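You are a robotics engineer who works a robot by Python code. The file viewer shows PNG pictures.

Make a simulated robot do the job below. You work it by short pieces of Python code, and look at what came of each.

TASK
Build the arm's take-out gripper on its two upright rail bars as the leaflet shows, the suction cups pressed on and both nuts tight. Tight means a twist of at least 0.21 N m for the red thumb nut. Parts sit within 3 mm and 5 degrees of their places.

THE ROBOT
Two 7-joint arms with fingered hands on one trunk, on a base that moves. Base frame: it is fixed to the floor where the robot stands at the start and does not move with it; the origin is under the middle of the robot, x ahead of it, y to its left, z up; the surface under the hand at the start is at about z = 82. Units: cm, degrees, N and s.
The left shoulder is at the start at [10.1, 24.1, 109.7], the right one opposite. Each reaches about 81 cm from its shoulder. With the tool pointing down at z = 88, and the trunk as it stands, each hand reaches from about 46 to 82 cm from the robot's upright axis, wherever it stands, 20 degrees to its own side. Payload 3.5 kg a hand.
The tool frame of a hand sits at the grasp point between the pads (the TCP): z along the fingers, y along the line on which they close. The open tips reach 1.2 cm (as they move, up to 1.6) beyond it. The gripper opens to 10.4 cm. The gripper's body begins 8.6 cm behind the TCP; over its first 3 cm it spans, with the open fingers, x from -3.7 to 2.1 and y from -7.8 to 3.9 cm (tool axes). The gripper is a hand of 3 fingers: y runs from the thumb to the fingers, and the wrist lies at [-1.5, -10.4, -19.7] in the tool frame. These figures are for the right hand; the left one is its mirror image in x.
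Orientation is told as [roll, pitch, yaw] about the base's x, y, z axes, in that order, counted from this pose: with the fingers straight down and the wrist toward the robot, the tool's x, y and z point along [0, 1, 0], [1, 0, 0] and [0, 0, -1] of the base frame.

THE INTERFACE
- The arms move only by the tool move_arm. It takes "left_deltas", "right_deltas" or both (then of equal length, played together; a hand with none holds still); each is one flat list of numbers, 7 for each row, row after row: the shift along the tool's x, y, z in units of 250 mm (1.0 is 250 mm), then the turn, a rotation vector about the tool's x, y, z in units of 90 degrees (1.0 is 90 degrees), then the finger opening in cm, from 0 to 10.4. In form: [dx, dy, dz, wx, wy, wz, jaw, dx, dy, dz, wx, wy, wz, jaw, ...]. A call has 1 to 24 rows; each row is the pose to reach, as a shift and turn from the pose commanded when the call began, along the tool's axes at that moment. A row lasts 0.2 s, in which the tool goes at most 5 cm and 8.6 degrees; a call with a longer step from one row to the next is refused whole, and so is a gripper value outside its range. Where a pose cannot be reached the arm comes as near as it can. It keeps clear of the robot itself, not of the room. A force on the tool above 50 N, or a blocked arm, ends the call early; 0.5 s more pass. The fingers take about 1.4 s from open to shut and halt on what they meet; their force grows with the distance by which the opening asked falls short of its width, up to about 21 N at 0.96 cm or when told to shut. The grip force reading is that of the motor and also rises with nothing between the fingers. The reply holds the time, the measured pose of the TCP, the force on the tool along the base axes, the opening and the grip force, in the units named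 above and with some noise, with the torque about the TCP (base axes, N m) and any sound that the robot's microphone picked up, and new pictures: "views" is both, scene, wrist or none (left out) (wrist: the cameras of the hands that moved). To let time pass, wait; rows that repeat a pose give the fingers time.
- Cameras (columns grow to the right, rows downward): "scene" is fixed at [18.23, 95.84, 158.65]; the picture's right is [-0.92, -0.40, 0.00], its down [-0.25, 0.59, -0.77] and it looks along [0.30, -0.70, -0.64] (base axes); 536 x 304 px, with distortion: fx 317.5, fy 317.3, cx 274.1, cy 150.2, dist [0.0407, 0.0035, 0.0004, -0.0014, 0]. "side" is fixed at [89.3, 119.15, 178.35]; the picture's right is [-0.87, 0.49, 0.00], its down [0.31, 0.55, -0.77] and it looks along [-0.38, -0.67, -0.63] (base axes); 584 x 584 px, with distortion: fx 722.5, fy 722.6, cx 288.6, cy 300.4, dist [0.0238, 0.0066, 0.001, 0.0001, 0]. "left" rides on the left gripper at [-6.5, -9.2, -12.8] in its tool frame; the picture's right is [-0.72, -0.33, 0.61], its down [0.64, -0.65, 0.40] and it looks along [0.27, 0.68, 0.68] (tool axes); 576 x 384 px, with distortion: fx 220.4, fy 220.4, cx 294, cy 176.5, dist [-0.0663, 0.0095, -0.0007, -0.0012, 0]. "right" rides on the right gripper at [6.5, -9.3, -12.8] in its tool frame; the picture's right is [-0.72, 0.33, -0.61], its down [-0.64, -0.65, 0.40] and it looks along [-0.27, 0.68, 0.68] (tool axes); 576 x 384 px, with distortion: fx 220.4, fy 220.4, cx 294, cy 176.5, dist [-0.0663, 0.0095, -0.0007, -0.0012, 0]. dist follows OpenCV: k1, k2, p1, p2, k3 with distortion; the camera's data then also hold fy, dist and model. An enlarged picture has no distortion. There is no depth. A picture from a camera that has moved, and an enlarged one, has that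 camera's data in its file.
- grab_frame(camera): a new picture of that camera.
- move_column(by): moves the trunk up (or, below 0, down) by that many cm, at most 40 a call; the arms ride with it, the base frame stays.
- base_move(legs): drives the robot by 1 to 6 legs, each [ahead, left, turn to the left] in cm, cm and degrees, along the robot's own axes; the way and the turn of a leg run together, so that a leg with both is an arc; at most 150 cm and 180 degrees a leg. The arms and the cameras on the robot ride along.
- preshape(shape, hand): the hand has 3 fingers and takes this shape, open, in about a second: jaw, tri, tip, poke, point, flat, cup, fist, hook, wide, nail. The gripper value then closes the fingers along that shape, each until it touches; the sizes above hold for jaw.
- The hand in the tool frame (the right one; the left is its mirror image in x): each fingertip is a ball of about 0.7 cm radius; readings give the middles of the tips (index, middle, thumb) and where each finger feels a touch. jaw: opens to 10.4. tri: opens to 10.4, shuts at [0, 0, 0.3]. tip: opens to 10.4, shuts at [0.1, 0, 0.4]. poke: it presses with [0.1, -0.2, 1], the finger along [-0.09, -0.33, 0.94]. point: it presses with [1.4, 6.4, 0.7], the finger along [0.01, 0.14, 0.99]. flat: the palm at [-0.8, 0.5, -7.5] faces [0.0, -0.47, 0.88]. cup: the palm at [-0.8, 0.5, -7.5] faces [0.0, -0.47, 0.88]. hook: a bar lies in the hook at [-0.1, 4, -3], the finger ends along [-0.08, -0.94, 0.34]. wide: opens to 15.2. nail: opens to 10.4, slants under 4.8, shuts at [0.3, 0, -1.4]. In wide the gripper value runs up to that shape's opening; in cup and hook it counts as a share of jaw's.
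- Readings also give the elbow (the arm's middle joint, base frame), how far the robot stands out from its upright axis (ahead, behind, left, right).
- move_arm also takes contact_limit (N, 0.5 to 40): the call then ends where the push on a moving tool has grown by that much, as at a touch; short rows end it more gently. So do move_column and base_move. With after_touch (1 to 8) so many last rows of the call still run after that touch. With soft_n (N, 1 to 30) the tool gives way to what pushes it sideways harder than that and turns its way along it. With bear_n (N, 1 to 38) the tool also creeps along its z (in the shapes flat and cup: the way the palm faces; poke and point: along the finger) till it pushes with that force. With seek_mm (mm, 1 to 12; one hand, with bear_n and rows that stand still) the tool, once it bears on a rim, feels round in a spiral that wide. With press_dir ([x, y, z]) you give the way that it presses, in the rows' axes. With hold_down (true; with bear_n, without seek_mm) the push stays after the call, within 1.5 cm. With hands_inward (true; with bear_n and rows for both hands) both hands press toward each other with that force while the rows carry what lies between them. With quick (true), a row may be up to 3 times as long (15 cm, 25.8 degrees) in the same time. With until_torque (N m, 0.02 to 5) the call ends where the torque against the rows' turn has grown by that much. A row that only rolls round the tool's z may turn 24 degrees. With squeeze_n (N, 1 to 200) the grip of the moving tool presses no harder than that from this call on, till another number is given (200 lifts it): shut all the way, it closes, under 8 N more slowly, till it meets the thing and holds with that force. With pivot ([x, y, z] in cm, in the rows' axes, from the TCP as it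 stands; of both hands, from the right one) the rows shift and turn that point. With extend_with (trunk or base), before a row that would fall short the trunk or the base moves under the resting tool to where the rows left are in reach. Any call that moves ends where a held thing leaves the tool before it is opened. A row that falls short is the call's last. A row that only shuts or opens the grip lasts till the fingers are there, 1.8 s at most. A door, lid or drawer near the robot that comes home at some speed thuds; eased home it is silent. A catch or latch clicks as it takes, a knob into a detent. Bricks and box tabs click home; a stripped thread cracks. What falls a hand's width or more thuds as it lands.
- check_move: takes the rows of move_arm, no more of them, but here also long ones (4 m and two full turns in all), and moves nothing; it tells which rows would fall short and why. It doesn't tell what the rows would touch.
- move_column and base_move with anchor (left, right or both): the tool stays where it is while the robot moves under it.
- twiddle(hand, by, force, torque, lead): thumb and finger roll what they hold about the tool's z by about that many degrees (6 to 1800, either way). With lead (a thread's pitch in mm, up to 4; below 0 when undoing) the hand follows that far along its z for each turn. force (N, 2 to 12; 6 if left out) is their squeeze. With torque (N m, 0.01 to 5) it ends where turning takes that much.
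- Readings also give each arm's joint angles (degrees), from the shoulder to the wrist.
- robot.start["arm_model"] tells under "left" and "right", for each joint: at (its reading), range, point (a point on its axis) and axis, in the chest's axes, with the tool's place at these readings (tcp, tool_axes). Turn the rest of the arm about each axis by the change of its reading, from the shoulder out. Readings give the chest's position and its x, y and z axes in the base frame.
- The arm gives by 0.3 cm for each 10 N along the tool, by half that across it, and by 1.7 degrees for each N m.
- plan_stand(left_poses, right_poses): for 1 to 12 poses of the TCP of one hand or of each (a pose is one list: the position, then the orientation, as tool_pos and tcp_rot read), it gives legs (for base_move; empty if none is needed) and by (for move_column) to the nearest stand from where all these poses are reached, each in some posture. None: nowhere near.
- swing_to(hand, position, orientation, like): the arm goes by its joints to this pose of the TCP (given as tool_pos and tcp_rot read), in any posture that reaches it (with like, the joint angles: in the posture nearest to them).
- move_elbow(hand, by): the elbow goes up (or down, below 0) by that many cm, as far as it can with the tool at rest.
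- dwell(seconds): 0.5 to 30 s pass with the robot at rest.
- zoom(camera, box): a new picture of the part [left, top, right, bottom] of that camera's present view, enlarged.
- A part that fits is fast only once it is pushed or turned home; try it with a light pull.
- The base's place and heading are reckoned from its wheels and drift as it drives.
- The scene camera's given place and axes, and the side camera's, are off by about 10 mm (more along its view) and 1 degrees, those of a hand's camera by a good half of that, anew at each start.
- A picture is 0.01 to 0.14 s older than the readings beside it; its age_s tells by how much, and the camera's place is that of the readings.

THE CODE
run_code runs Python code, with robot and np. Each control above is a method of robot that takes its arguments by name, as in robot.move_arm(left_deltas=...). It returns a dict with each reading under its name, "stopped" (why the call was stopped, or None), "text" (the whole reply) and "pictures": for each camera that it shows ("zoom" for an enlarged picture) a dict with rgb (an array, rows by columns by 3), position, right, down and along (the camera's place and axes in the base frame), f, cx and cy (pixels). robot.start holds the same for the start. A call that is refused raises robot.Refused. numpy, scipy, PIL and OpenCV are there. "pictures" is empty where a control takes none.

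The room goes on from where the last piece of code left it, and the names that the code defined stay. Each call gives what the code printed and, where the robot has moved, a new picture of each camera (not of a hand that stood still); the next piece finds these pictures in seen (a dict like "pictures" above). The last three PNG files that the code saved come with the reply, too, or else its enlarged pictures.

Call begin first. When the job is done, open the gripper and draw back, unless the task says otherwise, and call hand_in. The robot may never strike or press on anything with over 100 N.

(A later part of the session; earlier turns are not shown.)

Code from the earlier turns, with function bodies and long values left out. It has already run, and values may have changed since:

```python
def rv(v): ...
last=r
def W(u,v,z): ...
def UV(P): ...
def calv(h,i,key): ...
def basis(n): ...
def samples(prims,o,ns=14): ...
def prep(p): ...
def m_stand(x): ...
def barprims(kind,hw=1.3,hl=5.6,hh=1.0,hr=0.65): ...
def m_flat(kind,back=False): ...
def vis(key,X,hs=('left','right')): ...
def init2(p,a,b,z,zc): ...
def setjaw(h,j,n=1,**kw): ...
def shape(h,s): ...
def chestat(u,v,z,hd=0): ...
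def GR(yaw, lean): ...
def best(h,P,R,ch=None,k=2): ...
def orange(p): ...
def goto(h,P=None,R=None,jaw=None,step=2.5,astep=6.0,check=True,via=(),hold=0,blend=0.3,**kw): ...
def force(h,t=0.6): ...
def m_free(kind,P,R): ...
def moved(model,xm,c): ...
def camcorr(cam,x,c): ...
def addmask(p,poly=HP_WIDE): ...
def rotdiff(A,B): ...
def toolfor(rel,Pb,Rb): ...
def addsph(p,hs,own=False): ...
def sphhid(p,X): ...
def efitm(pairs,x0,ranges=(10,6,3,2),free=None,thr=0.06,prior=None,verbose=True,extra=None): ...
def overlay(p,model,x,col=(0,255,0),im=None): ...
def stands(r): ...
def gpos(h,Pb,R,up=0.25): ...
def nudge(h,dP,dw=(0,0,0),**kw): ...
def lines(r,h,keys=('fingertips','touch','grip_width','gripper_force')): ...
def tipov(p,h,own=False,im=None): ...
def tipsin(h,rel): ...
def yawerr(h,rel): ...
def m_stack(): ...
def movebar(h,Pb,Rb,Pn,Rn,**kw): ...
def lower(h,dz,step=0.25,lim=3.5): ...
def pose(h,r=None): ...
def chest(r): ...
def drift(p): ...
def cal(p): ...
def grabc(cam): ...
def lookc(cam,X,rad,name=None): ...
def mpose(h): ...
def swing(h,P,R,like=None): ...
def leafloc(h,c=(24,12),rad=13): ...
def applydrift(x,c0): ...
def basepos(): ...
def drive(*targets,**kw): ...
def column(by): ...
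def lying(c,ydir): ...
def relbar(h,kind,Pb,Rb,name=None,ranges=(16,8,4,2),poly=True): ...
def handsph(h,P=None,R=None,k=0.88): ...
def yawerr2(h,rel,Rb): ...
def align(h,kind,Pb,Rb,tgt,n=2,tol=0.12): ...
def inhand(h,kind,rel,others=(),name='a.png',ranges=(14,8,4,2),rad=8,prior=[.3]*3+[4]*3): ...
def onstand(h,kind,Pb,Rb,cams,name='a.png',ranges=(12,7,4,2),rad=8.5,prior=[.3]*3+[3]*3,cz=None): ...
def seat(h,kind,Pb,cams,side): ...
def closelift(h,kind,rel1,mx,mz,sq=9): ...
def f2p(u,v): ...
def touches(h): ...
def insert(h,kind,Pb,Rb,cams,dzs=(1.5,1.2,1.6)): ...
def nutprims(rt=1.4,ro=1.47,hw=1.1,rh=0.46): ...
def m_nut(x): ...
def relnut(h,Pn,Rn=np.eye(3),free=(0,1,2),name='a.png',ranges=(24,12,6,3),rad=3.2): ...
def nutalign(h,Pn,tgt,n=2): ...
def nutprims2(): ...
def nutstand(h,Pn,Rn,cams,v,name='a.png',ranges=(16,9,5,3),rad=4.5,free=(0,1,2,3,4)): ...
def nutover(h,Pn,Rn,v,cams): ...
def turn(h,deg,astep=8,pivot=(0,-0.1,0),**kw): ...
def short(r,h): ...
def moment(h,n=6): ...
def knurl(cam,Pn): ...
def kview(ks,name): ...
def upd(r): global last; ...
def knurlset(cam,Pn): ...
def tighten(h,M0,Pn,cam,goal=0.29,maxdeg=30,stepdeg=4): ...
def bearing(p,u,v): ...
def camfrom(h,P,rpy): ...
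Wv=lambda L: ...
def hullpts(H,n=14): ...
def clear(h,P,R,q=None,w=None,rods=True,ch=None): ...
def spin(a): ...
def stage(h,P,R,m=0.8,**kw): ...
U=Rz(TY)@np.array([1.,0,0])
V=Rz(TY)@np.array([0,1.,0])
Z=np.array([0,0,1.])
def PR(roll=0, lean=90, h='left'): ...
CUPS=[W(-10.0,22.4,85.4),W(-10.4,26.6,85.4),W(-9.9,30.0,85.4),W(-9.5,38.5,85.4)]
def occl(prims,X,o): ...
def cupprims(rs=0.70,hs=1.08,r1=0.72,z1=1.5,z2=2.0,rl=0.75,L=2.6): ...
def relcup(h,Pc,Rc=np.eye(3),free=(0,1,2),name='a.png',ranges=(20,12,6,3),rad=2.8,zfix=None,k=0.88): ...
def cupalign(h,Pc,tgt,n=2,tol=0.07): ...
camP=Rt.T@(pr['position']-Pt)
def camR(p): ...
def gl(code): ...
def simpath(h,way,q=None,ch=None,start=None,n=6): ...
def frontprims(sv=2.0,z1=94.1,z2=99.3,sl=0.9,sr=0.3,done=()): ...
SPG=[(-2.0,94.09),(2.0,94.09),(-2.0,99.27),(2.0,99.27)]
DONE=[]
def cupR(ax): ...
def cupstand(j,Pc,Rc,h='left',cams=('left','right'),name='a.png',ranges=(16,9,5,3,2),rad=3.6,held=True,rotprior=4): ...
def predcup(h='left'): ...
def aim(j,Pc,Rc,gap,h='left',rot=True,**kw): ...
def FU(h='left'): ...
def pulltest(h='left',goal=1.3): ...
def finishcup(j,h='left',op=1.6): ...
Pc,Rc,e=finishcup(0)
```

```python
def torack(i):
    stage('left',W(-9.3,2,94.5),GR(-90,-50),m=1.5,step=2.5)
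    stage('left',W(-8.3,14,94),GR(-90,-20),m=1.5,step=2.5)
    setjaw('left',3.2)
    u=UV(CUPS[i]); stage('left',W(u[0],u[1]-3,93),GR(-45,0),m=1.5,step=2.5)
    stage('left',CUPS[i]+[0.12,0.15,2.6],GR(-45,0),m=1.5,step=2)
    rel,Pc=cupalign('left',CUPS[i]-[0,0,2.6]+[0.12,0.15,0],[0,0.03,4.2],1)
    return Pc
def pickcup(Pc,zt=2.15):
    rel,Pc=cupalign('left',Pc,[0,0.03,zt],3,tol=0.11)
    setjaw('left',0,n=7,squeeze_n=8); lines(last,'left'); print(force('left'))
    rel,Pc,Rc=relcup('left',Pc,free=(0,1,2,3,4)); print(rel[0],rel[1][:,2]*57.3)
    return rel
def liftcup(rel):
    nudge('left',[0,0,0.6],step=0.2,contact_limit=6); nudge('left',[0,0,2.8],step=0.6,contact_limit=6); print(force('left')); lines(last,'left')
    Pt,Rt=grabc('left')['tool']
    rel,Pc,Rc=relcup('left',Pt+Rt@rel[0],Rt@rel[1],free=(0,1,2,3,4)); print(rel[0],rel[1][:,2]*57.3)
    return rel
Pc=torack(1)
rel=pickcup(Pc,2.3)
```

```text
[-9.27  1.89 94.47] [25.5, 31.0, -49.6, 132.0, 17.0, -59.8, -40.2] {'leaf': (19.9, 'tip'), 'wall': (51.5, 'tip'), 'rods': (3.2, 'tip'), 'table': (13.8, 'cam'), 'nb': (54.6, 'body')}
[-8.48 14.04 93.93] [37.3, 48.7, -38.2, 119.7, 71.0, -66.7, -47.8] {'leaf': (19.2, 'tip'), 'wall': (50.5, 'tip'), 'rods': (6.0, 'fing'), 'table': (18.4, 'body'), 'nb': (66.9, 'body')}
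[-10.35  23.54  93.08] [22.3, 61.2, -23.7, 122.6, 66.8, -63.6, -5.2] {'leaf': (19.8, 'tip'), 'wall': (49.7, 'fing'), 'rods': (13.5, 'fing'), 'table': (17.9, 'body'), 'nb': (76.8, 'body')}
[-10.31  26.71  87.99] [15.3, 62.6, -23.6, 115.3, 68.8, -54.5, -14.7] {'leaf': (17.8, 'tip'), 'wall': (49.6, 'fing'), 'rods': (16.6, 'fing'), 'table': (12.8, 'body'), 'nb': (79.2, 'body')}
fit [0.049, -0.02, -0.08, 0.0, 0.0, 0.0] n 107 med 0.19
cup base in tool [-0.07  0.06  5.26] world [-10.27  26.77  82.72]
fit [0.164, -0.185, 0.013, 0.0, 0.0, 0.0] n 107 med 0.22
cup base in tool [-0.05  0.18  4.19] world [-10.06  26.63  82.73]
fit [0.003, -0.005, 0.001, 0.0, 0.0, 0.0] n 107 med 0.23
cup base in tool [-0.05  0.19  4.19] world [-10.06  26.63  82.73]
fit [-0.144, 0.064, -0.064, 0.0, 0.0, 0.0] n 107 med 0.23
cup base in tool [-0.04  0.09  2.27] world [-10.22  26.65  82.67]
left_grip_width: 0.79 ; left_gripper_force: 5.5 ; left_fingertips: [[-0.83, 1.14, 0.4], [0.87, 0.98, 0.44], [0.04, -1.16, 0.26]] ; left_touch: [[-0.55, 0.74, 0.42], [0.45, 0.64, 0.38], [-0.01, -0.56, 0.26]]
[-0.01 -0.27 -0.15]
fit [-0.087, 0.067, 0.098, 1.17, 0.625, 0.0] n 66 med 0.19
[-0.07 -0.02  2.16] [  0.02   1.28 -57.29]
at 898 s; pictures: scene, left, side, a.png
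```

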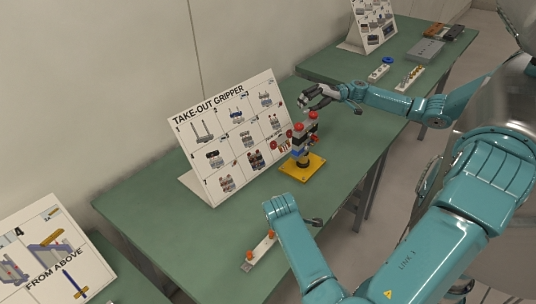

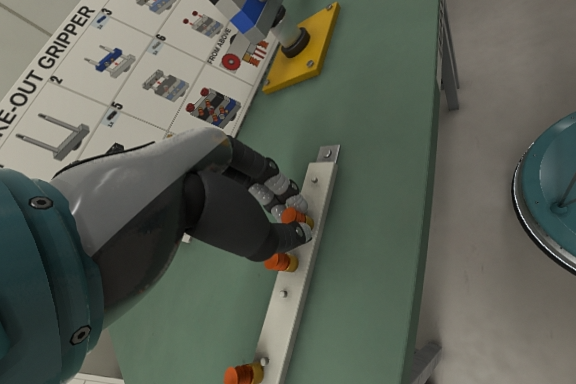

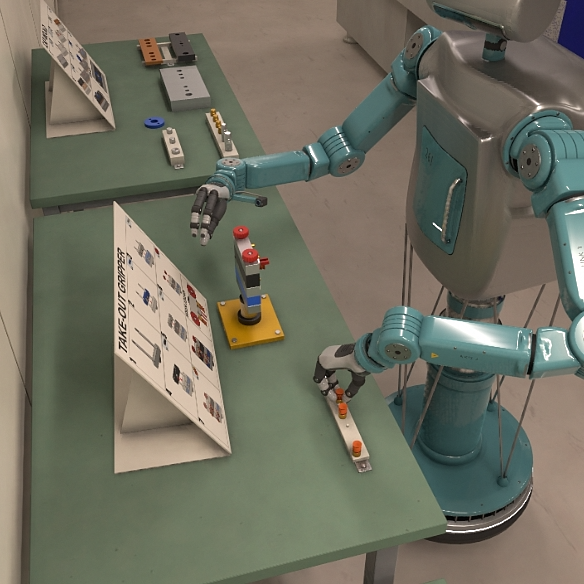

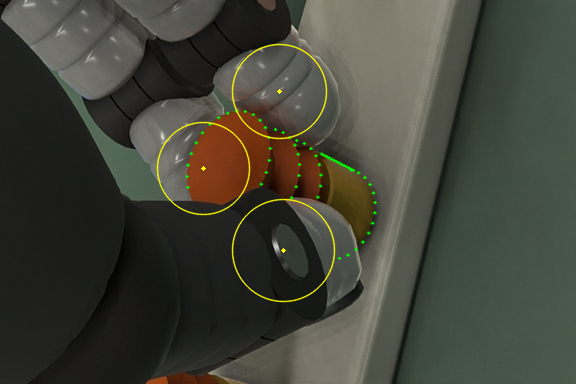

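```python
setjaw('left',0,n=3,squeeze_n=8); lines(last,'left')
relC=liftcup(rel)
simpath('left',[(W(-10,23,94),GR(-45,0)),(W(-8.3,14,94),GR(-90,-20)),(W(-9.3,2,94),GR(-90,-50)),(W(-9.3,2,94.1),PR(55)),(W(-3.5,2,94.1),PR(55))])
simpath('left',[(W(-10,23,94),GR(-45,0)),(W(-8.3,14,94),GR(-90,-20)),(W(-9.3,0,94),GR(-90,-50)),(W(-9.,0,94.1),PR(30)),(W(-7.5,2,94.1),PR(50)),(W(-3.5,2,94.1),PR(50))])
```

```text
left_grip_width: 0.79 ; left_gripper_force: 5.5 ; left_fingertips: [[-0.83, 1.14, 0.4], [0.87, 0.98, 0.44], [0.04, -1.16, 0.26]] ; left_touch: [[-0.5, 0.75, 0.42], [0.49, 0.57, 0.31], [0.01, -0.63, 0.27]]
[-0.24  0.39  0.26]
left_grip_width: 0.79 ; left_gripper_force: 6.1 ; left_fingertips: [[-0.83, 1.14, 0.4], [0.87, 0.98, 0.44], [0.04, -1.16, 0.26]] ; left_touch: [[-0.49, 0.65, 0.39], [0.52, 0.66, 0.27], [-0.06, -0.5, 0.32]]
fit [0.026, 0.004, -0.014, 0.236, -0.363, 0.0] n 66 med 0.17
[-0.04 -0.01  2.18] [ -0.41   1.3  -57.29]
[-10.  23.  94.] [ 30.  64. -31. 123.  68. -61.  -2.] margin 21 J4 err 0.0 {'rods': (12.9, 'fing'), 'table': (14.1, 'body'), 'leaf': (19.0, 'tip')}
[-8.3 14.  94. ] [ 45.  53. -49. 119.  74. -60. -45.] margin 21 J4 err 0.0 {'rods': (5.8, 'fing'), 'table': (18.5, 'body'), 'leaf': (19.1, 'tip')}
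[-9.3  2.  94. ] [ 34.  37. -60. 131.  14. -56. -29.] margin 12 J4 err 0.0 {'rods': (2.8, 'tip'), 'table': (13.4, 'cam'), 'leaf': (19.2, 'tip')}
[-9.3  2.  94.1] [ 43.  30. -86. 129. -17. -77. -67.] margin 12 J4 err 0.0 {'rods': (3.4, 'tip'), 'table': (9.0, 'body'), 'leaf': (19.5, 'tip')}
[-3.5  2.  94.1] [ 44.  29. -78. 120. -10. -68. -72.] margin 16 J4 err 0.0 {'rods': (-0.8, 'tip'), 'table': (8.9, 'body'), 'leaf': (14.5, 'tip')}
[-10.  23.  94.] [ 30.  64. -31. 123.  68. -61.  -2.] margin 21 J4 err 0.0 {'rods': (12.9, 'fing'), 'table': (14.1, 'body'), 'leaf': (19.0, 'tip')}
[-8.3 14.  94. ] [ 45.  53. -49. 119.  74. -60. -45.] margin 21 J4 err 0.0 {'rods': (5.8, 'fing'), 'table': (18.5, 'body'), 'leaf': (19.1, 'tip')}
[-9.3 -0.  94. ] [ 36.  33. -62. 130.  12. -59. -28.] margin 14 J4 err 0.0 {'rods': (2.6, 'tip'), 'table': (13.4, 'cam'), 'leaf': (19.2, 'tip')}
[-9.  -0.  94.1] [ 32.  32. -77. 126. -30. -55. -48.] margin 14 J4 err 0.0 {'rods': (3.3, 'tip'), 'table': (9.0, 'cam'), 'leaf': (19.3, 'tip')}
[-7.5  2.  94.1] [ 37.  31. -78. 127. -17. -69. -69.] margin 17 J4 err 0.0 {'rods': (2.1, 'th'), 'table': (9.0, 'body'), 'leaf': (18.0, 'tip')}
[-3.5  2.  94.1] [ 39.  30. -73. 120. -12. -63. -72.] margin 18 J4 err 0.0 {'rods': (-0.8, 'tip'), 'table': (9.0, 'body'), 'leaf': (14.5, 'tip')}
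at 902 s; pictures: scene, left, side, a.png
```

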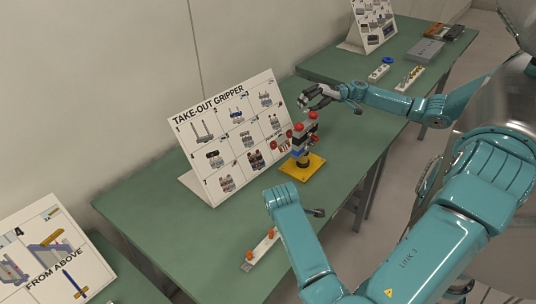

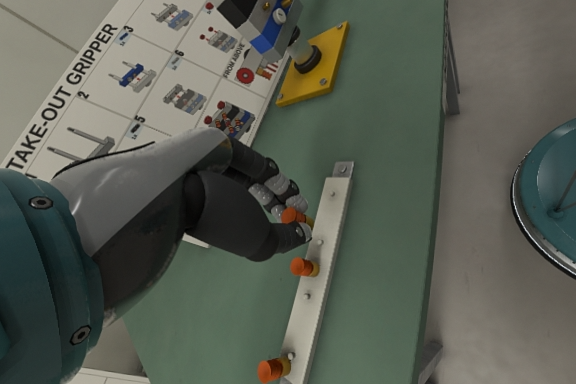

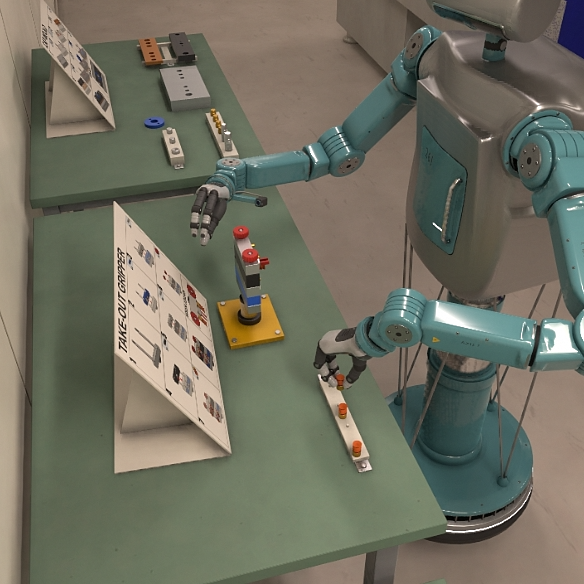

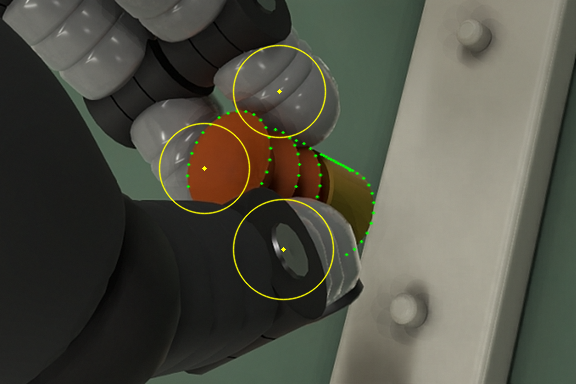

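```python
RV=GR(55,0)@rv([-52,0,0]); PV=W(-9.5,-19.5,102)-RV@camP; print(UV(PV))
stage('right',PV,RV,m=2)
def tofront(j,roll):
    v,z=SPG[j]
    stage('left',W(-10,23,94),GR(-45,0),m=1.5,step=2)
    stage('left',W(-8.3,14,94),GR(-90,-20),m=1.5,step=2)
    stage('left',W(-9.3,1,94),GR(-90,-50),m=1.5,step=2)
    stage('left',W(-9.2,v*0.5,z),PR(roll),m=1.5,step=2); lines(last,'left')
    stage('left',W(-8.0,v,z),PR(roll),m=1.5,step=1.5)
tofront(1,52)
Pc,Rc=predcup(); print(UV(Pc))
Pc,Rc,e=cupstand(1,Pc,Rc,rad=4.5,ranges=(20,12,6,3,2))
```

```text
[  5.61  -9.81 101.58]
[  5.73  -9.84 101.66] [36.4, 31.1, -31.8, 92.4, 104.4, -29.4, -60.6] {'leaf': (9.3, 'tip'), 'wall': (35.8, 'tip'), 'rods': (5.2, 'tip'), 'table': (15.2, 'fore'), 'nb': (15.8, 'upper')}
[-10.11  23.04  93.88] [24.6, 60.5, -24.3, 123.3, 66.8, -65.6, -3.7] {'leaf': (21.0, 'tip'), 'wall': (49.4, 'fing'), 'rods': (13.0, 'fing'), 'table': (18.7, 'body'), 'nb': (76.4, 'body')}
[-8.38 14.05 94.04] [37.7, 48.5, -38.0, 119.5, 71.5, -67.4, -48.0] {'leaf': (19.2, 'tip'), 'wall': (50.4, 'tip'), 'rods': (5.9, 'fing'), 'table': (18.5, 'body'), 'nb': (66.9, 'body')}
[-9.39  1.06 94.06] [26.8, 30.0, -51.9, 131.0, 15.1, -60.0, -38.1] {'leaf': (19.8, 'tip'), 'wall': (51.6, 'tip'), 'rods': (3.3, 'tip'), 'table': (13.5, 'cam'), 'nb': (53.7, 'body')}
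[-9.13  1.   94.11] [36.0, 28.1, -79.0, 127.6, -19.4, -73.1, -70.8] {'leaf': (19.6, 'tip'), 'wall': (52.0, 'tip'), 'rods': (3.7, 'tip'), 'table': (9.0, 'body'), 'nb': (52.1, 'body')}
left_grip_width: 0.58 ; left_gripper_force: 5.8 ; left_fingertips: [[-0.82, 1.05, 0.42], [0.85, 1.02, 0.45], [-0.09, -1.16, 0.27]] ; left_touch: [[-0.52, 0.63, 0.38], [0.41, 0.55, 0.4], [0.03, -0.59, 0.29]]
[-8.06  2.02 94.11] [36.9, 30.2, -77.7, 127.2, -17.4, -70.8, -70.6] {'leaf': (18.7, 'tip'), 'wall': (51.0, 'th'), 'rods': (2.7, 'th'), 'table': (9.0, 'body'), 'nb': (53.1, 'body')}
[-6.08  1.94 93.89]
cup base - seat (u,v,z) [-4.75  0.04 -0.28] axis tilt (v,z) deg [1.7 1.3] off {'left': [0.51, 0.0, 0.34], 'right': [0.18, -0.07, 0.01]}
at 912 s; pictures: scene, right, left, side, a.png
```

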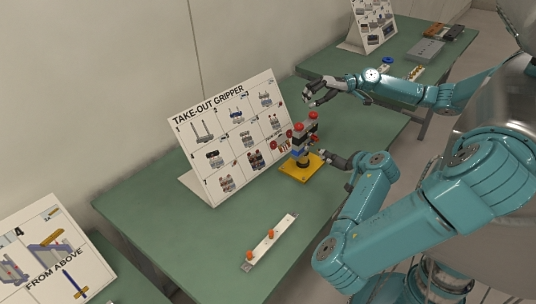

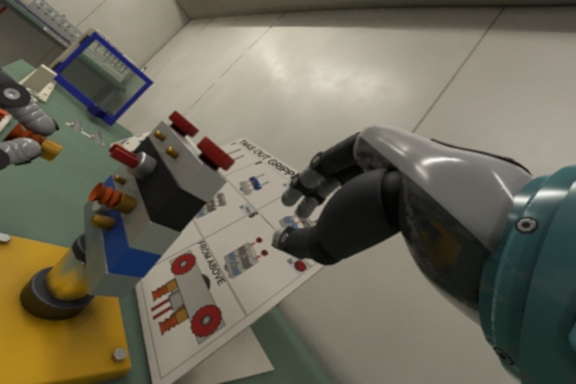

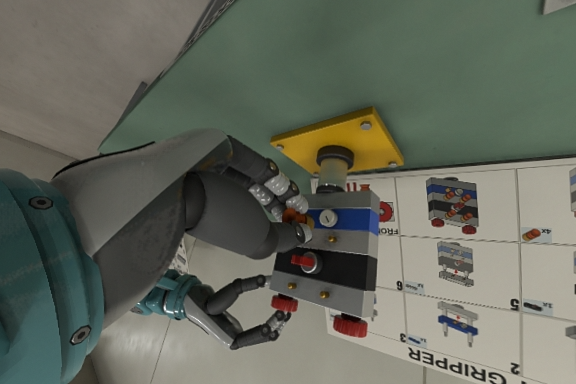

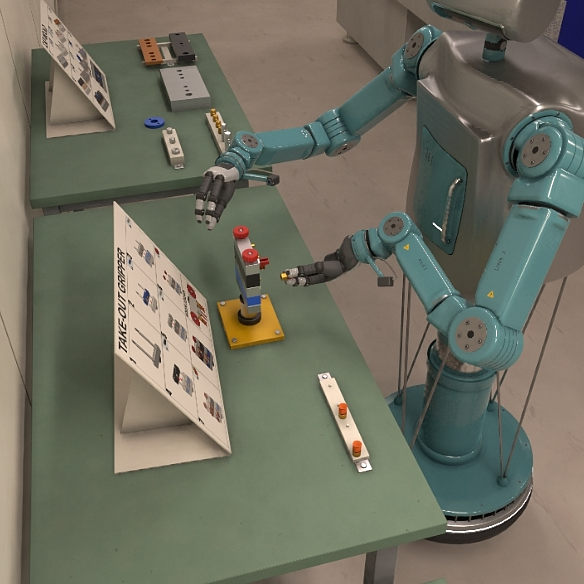

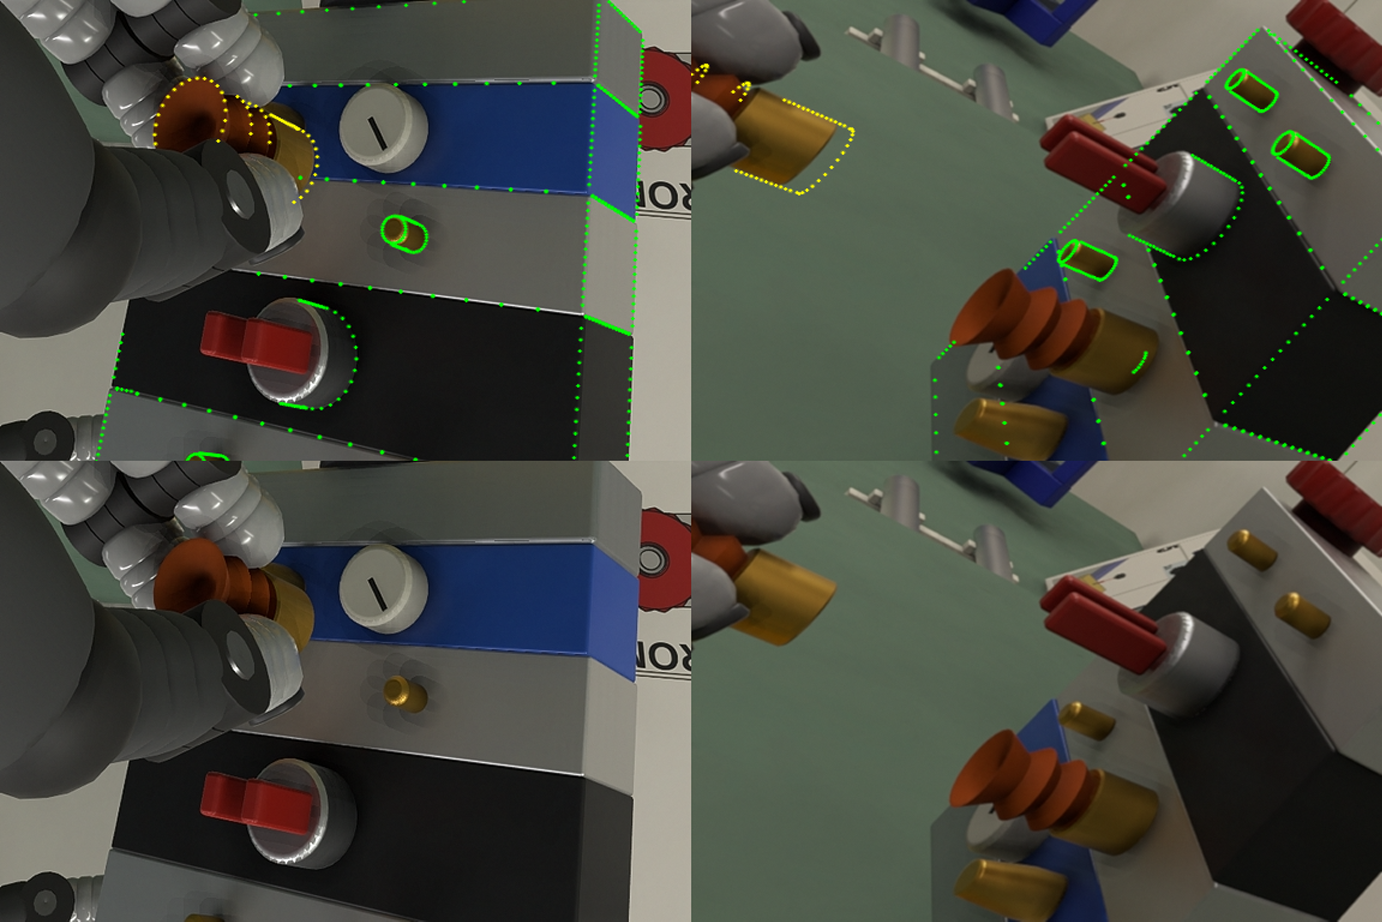

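```python
Pc,Rc,e=cupstand(1,*predcup(),rad=4.5,ranges=(20,12,6,3,2),name=None)
aim(1,Pc,Rc,2.2,step=1.0,contact_limit=2.5)
Pc,Rc,e=cupstand(1,*predcup(),ranges=(20,12,6,3,2),name=None)
Pc,Rc,e=cupstand(1,Pc,Rc)
```

```text
cup base - seat (u,v,z) [-4.97  0.09 -0.31] axis tilt (v,z) deg [-0.2  0. ] off {'left': [0.61, -0.03, 0.33], 'right': [0.17, -0.1, 0.02]}
cup base - seat (u,v,z) [-2.17 -0.02  0.1 ] axis tilt (v,z) deg [-0.1  0.4] off {'left': [0.54, 0.18, 0.43], 'right': [0.13, -0.18, 0.04]}
cup base - seat (u,v,z) [-2.17 -0.02  0.11] axis tilt (v,z) deg [-0.   0.4] off {'left': [0.54, 0.17, 0.42], 'right': [0.13, -0.18, 0.04]}
at 913 s; pictures: scene, left, side, a.png
```

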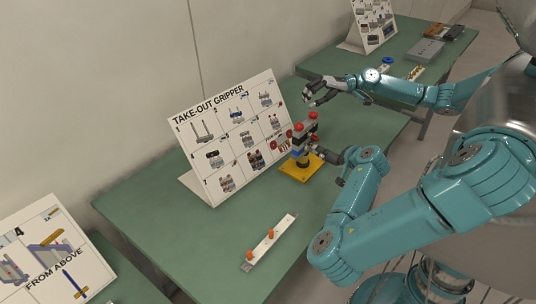

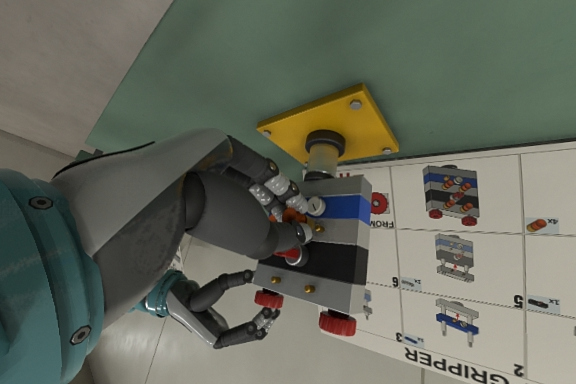

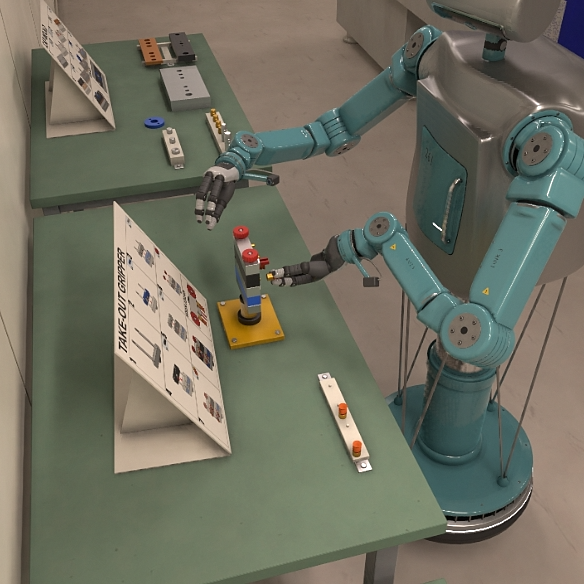

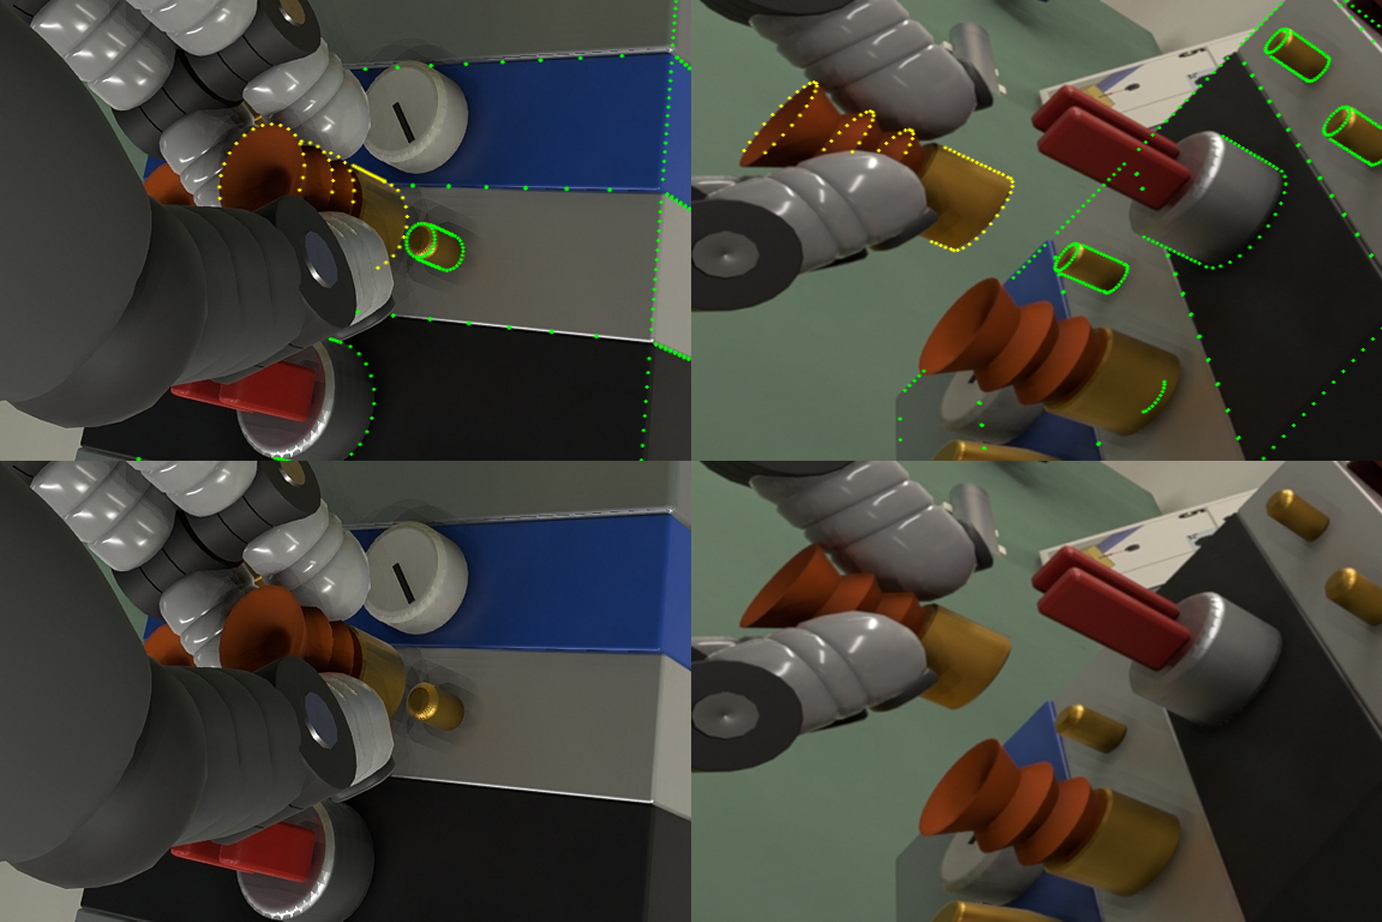

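```python
def engage(j,Pc,Rc):
    aim(j,Pc,Rc,1.15,step=0.5,contact_limit=2.5)
    Pc,Rc,e=cupstand(j,*predcup(),name=None)
    if np.abs(e[1:]).max()>0.12:
        aim(j,Pc,Rc,1.1,rot=False,step=0.5,contact_limit=2.5)
        Pc,Rc,e=cupstand(j,*predcup(),name=None)
    aim(j,Pc,Rc,0.52,rot=False,step=0.1,contact_limit=2.5)
    print(FU()); lines(last,'left')
    return cupstand(j,*predcup())
Pc,Rc,e=engage(1,Pc,Rc)
```

```text
cup base - seat (u,v,z) [-1.17 -0.01 -0.06] axis tilt (v,z) deg [-0.4 -0.2] off {'left': [0.45, -0.01, 0.26], 'right': [0.13, -0.2, 0.05]}
[-0.4  0.5  0.6]
left_grip_width: 0.59 ; left_gripper_force: 5.8 ; left_fingertips: [[-0.82, 1.05, 0.42], [0.85, 1.02, 0.45], [-0.09, -1.16, 0.27]] ; left_touch: [[-0.44, 0.69, 0.33], [0.54, 0.56, 0.32], [-0.01, -0.63, 0.26]]
cup base - seat (u,v,z) [-0.46 -0.01 -0.03] axis tilt (v,z) deg [0.3 1. ] off {'left': [0.49, -0.0, 0.34], 'right': [0.14, -0.17, 0.03]}
at 916 s; pictures: scene, left, side, a.png
```

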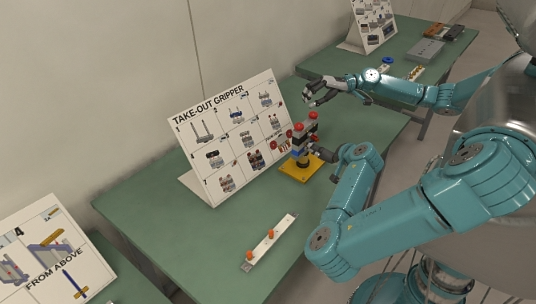

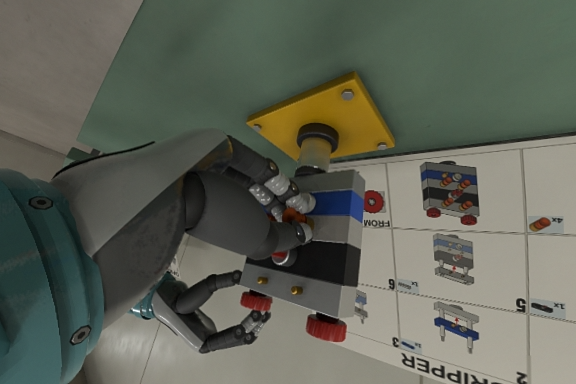

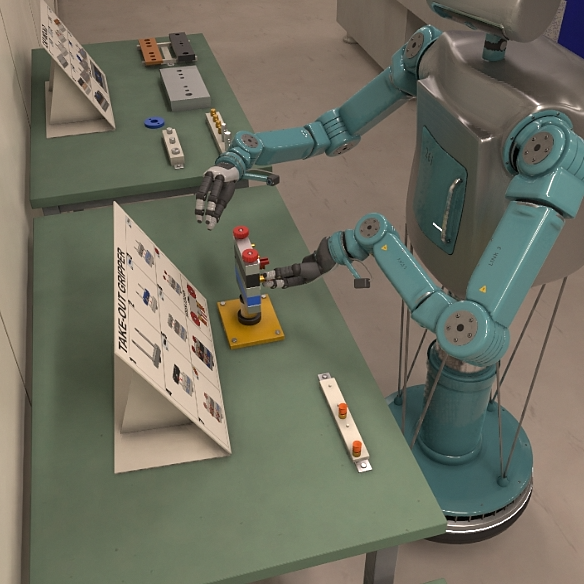

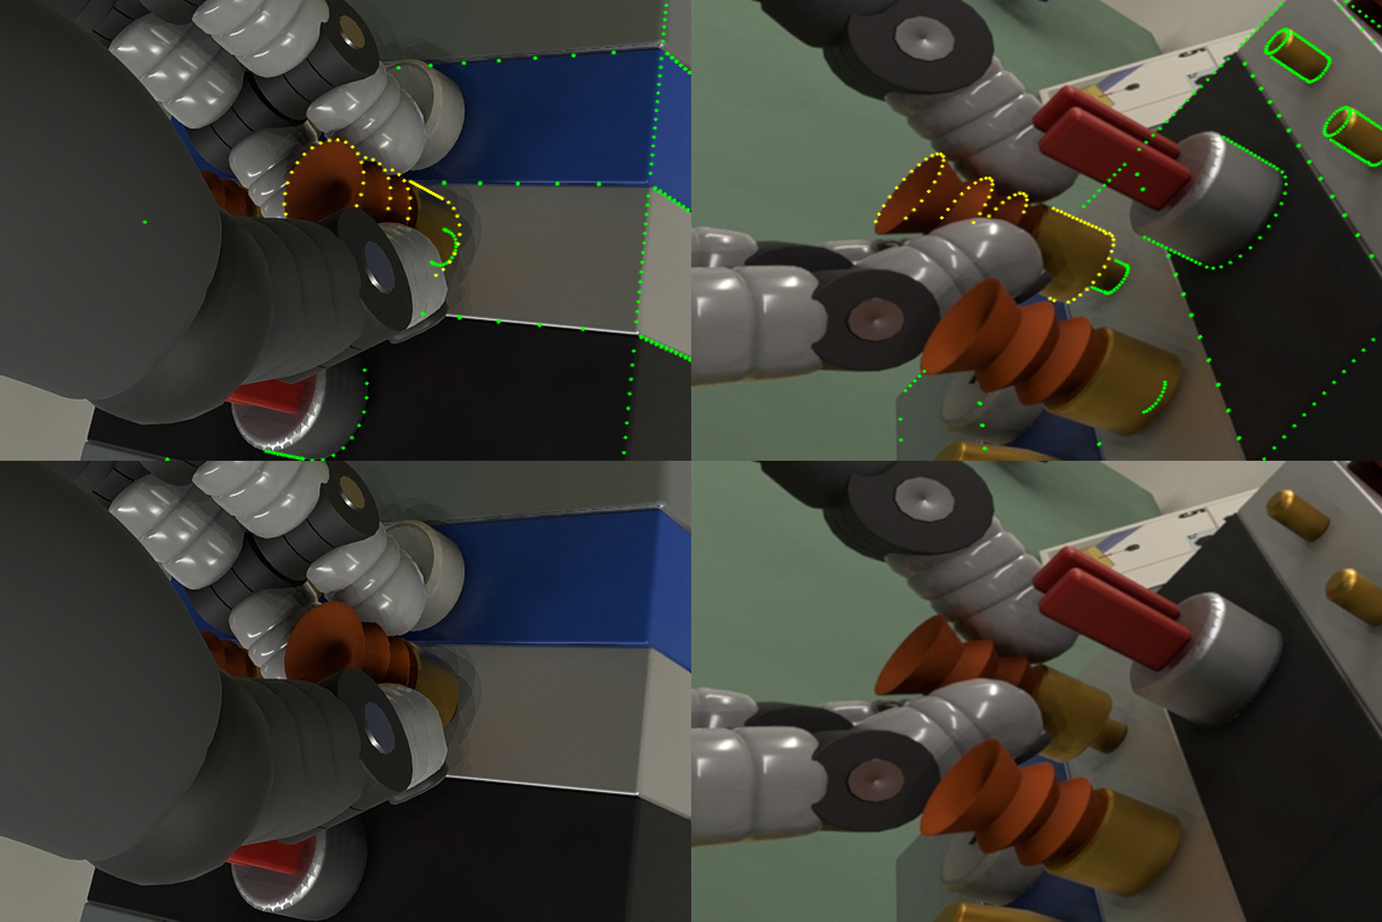

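```python
r=nudge('left',U*0.72+V*0.02+Z*0.02,step=0.08,contact_limit=5)
print(FU()); lines(last,'left')
Pc,Rc,e=cupstand(1,W(-1.32,*SPG[1]),Rc)
```

```text
NOTE ['heard: snap']
['heard: snap']
[-1.9  1.2  1.2]
left_grip_width: 0.71 ; left_gripper_force: 8.5 ; left_fingertips: [[-0.91, 1.02, 0.39], [0.92, 0.88, 0.4], [-0.05, -1.08, 0.33]] ; left_touch: [[-0.6, 0.64, 0.25], [0.52, 0.5, 0.31], [-0.06, -0.57, 0.33]]
cup base - seat (u,v,z) [ 0.05 -0.   -0.01] axis tilt (v,z) deg [-0.4 -0. ] off {'left': [0.34, 0.08, 0.32], 'right': [0.11, -0.24, 0.05]}
at 920 s; pictures: scene, left, side, a.png
```

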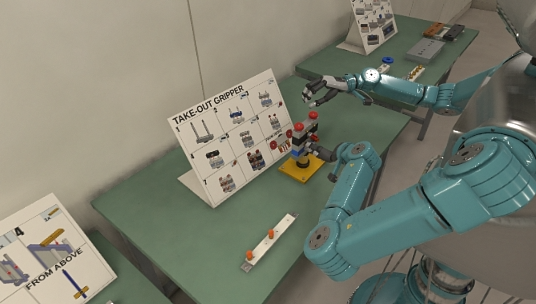

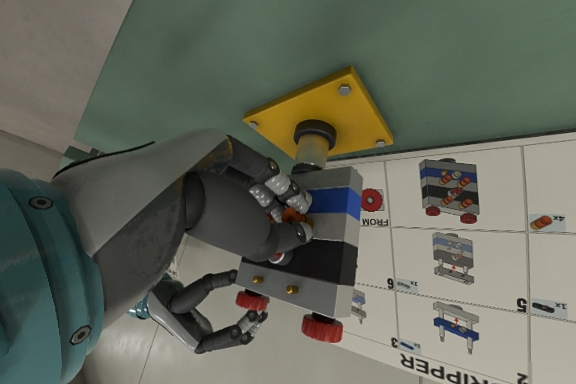

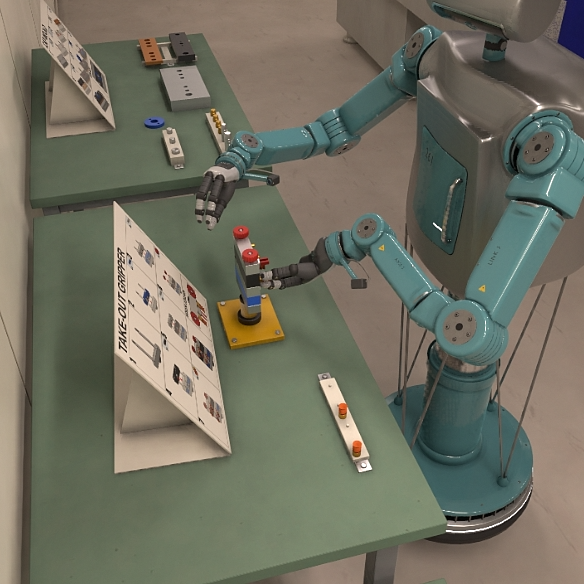

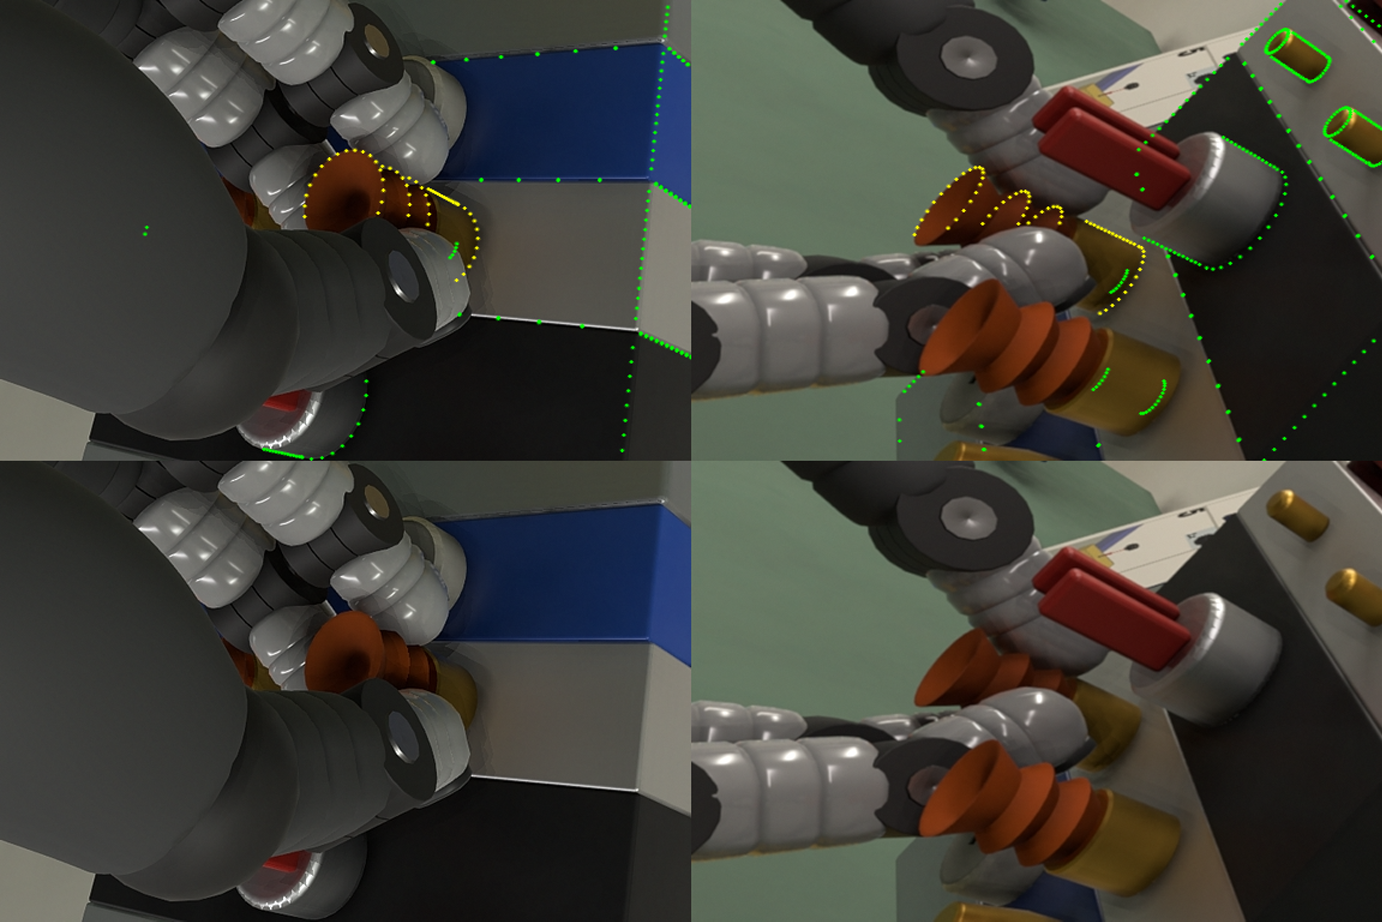

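```python
F=pulltest()
Pc,Rc,e=cupstand(1,W(-1.3,*SPG[1]),Rc,name=None)
if e[0]>-0.08: Pc,Rc,e=finishcup(1,op=1.5)
```

```text
back 1 [-1.7  1.1  0.9]
  back 2 [-0.3  0.6  2.2]
  back 3 [1.1 1.4 1.2]
  back 4 [2.9 0.9 1. ]
cup base - seat (u,v,z) [ 0.05 -0.   -0.01] axis tilt (v,z) deg [-0.5 -0.1] off {'left': [0.37, -0.04, 0.28], 'right': [0.11, -0.24, 0.05]}
press [-3.3  0.3  1.4]
left_grip_width: 1.42 ; left_gripper_force: 0.2 ; left_fingertips: [[-0.89, 1.36, 0.33], [0.89, 1.28, 0.41], [0.0, -1.53, 0.31]] ; left_touch: [[-0.5, 1.62, 0.96], -, -]
open [-0.1  0.4 -0.2]
back [0.  0.1 0. ]
cup base - seat (u,v,z) [ 0.05  0.01 -0.01] axis tilt (v,z) deg [-0.1 -0.1] off {'left': [0.61, -0.04, 0.14], 'right': [0.11, -0.25, 0.05]}
at 931 s; pictures: scene, left, side, a.png
```

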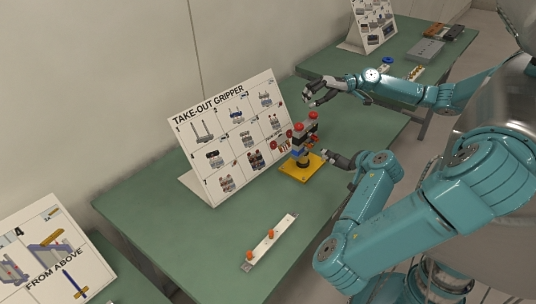

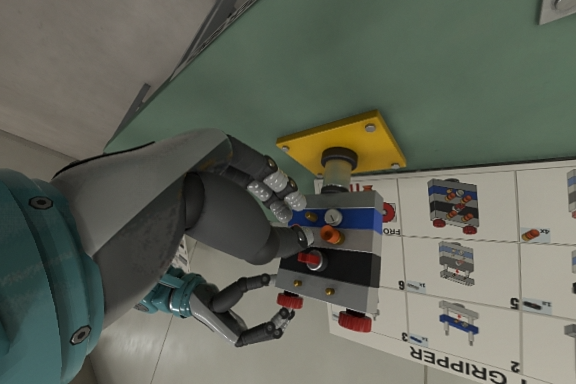

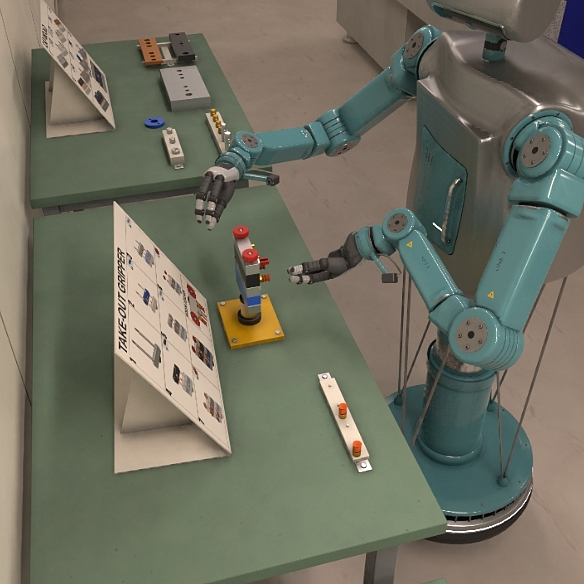

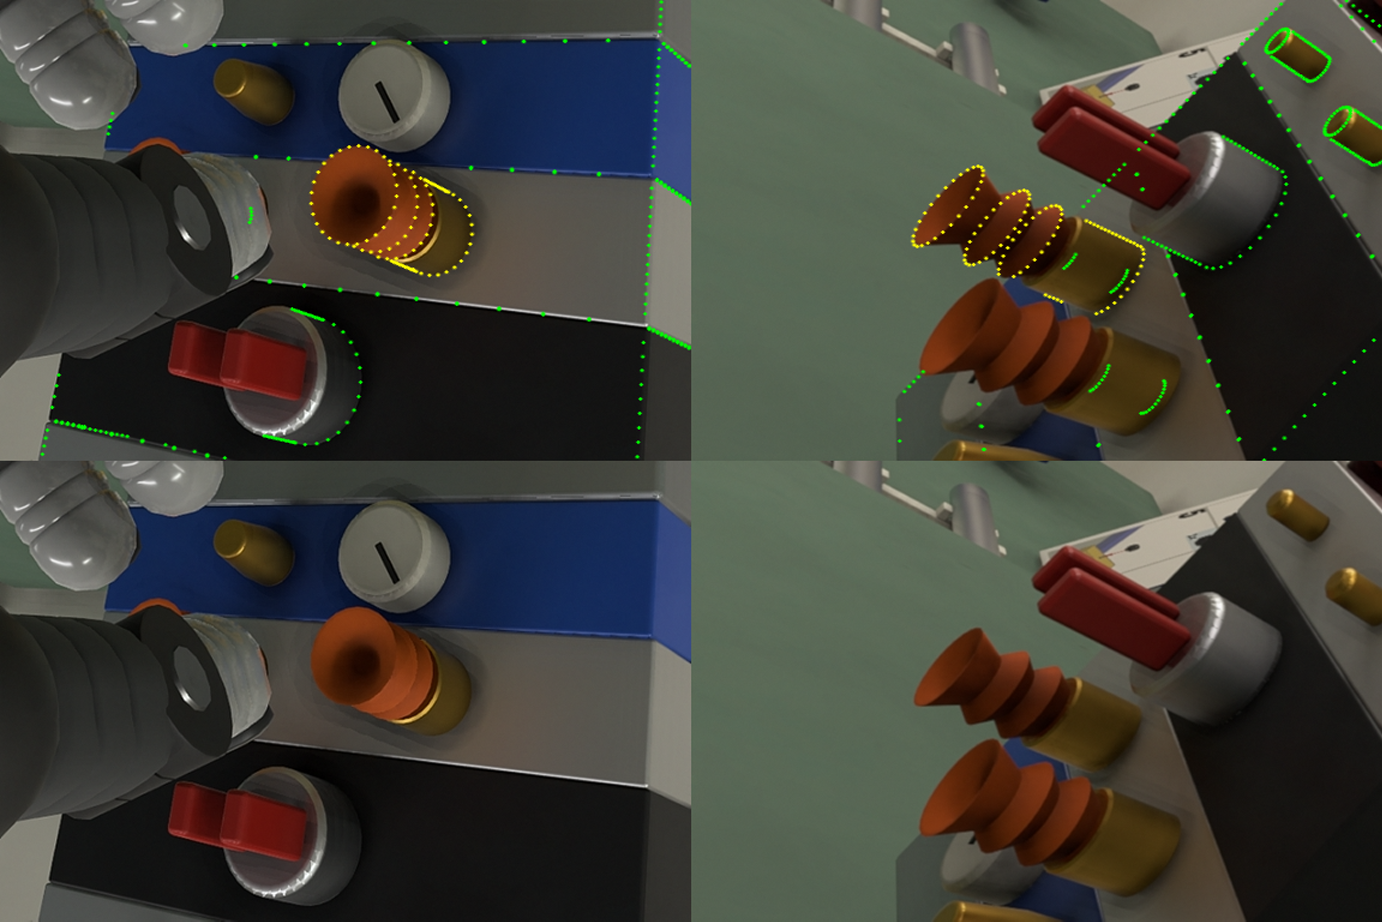

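```python
Pc=torack(2)
rel=pickcup(Pc,2.25)
```

```text
[-9.16  1.9  94.69] [27.0, 32.0, -50.8, 132.0, 17.1, -59.4, -38.5] {'leaf': (19.9, 'tip'), 'wall': (51.4, 'tip'), 'rods': (3.1, 'tip'), 'table': (14.0, 'cam'), 'nb': (54.6, 'body')}
[-8.15 14.1  93.89] [39.1, 49.6, -40.1, 119.2, 72.1, -65.6, -47.9] {'leaf': (18.9, 'tip'), 'wall': (50.2, 'tip'), 'rods': (5.8, 'fing'), 'table': (18.4, 'body'), 'nb': (67.0, 'body')}
[-9.77 27.   92.96] [22.8, 68.9, -25.9, 118.8, 74.7, -56.5, -10.2] {'leaf': (19.4, 'tip'), 'wall': (49.1, 'fing'), 'rods': (16.9, 'fing'), 'table': (17.8, 'body'), 'nb': (80.2, 'body')}
[-10.03  30.2   88.02] [15.3, 68.6, -25.2, 111.0, 77.4, -49.2, -21.1] {'leaf': (17.8, 'tip'), 'wall': (49.3, 'fing'), 'rods': (20.1, 'fing'), 'table': (12.8, 'body'), 'nb': (82.7, 'body')}
fit [0.016, -0.149, -0.039, 0.0, 0.0, 0.0] n 107 med 0.2
cup base in tool [0.11 0.28 5.27] world [-9.77 30.04 82.76]
fit [0.037, 0.033, -0.078, 0.0, 0.0, 0.0] n 107 med 0.17
cup base in tool [-0.07  0.02  4.28] world [-9.74 30.08 82.68]
fit [-0.006, -0.001, 0.01, 0.0, 0.0, 0.0] n 107 med 0.21
cup base in tool [-0.07  0.02  4.27] world [-9.75 30.08 82.69]
fit [0.045, -0.015, 0.026, 0.0, 0.0, 0.0] n 100 med 0.21
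cup base in tool [ 0.   -0.08  2.21] world [-9.7  30.07 82.72]
fit [0.047, -0.027, 0.068, 0.0, 0.0, 0.0] n 99 med 0.22
cup base in tool [0.08 0.   2.32] world [-9.65 30.06 82.79]
fit [-0.137, 0.087, -0.092, 0.0, 0.0, 0.0] n 107 med 0.17
cup base in tool [-0.04  0.09  2.21] world [-9.8  30.11 82.7 ]
left_grip_width: 0.83 ; left_gripper_force: 8.1 ; left_fingertips: [[-0.82, 1.06, 0.46], [0.74, 0.92, 0.31], [-0.15, -1.25, 0.27]] ; left_touch: [[-0.54, 0.56, 0.33], [0.48, 0.47, 0.39], [-0.06, -0.58, 0.19]]
[ 0.27 -0.1  -0.06]
fit [-0.005, 0.041, 0.048, -1.299, -1.463, 0.0] n 63 med 0.14
[-0.01  0.04  2.16] [ -0.6   -1.98 -57.27]
at 946 s; pictures: scene, left, side, a.png
```

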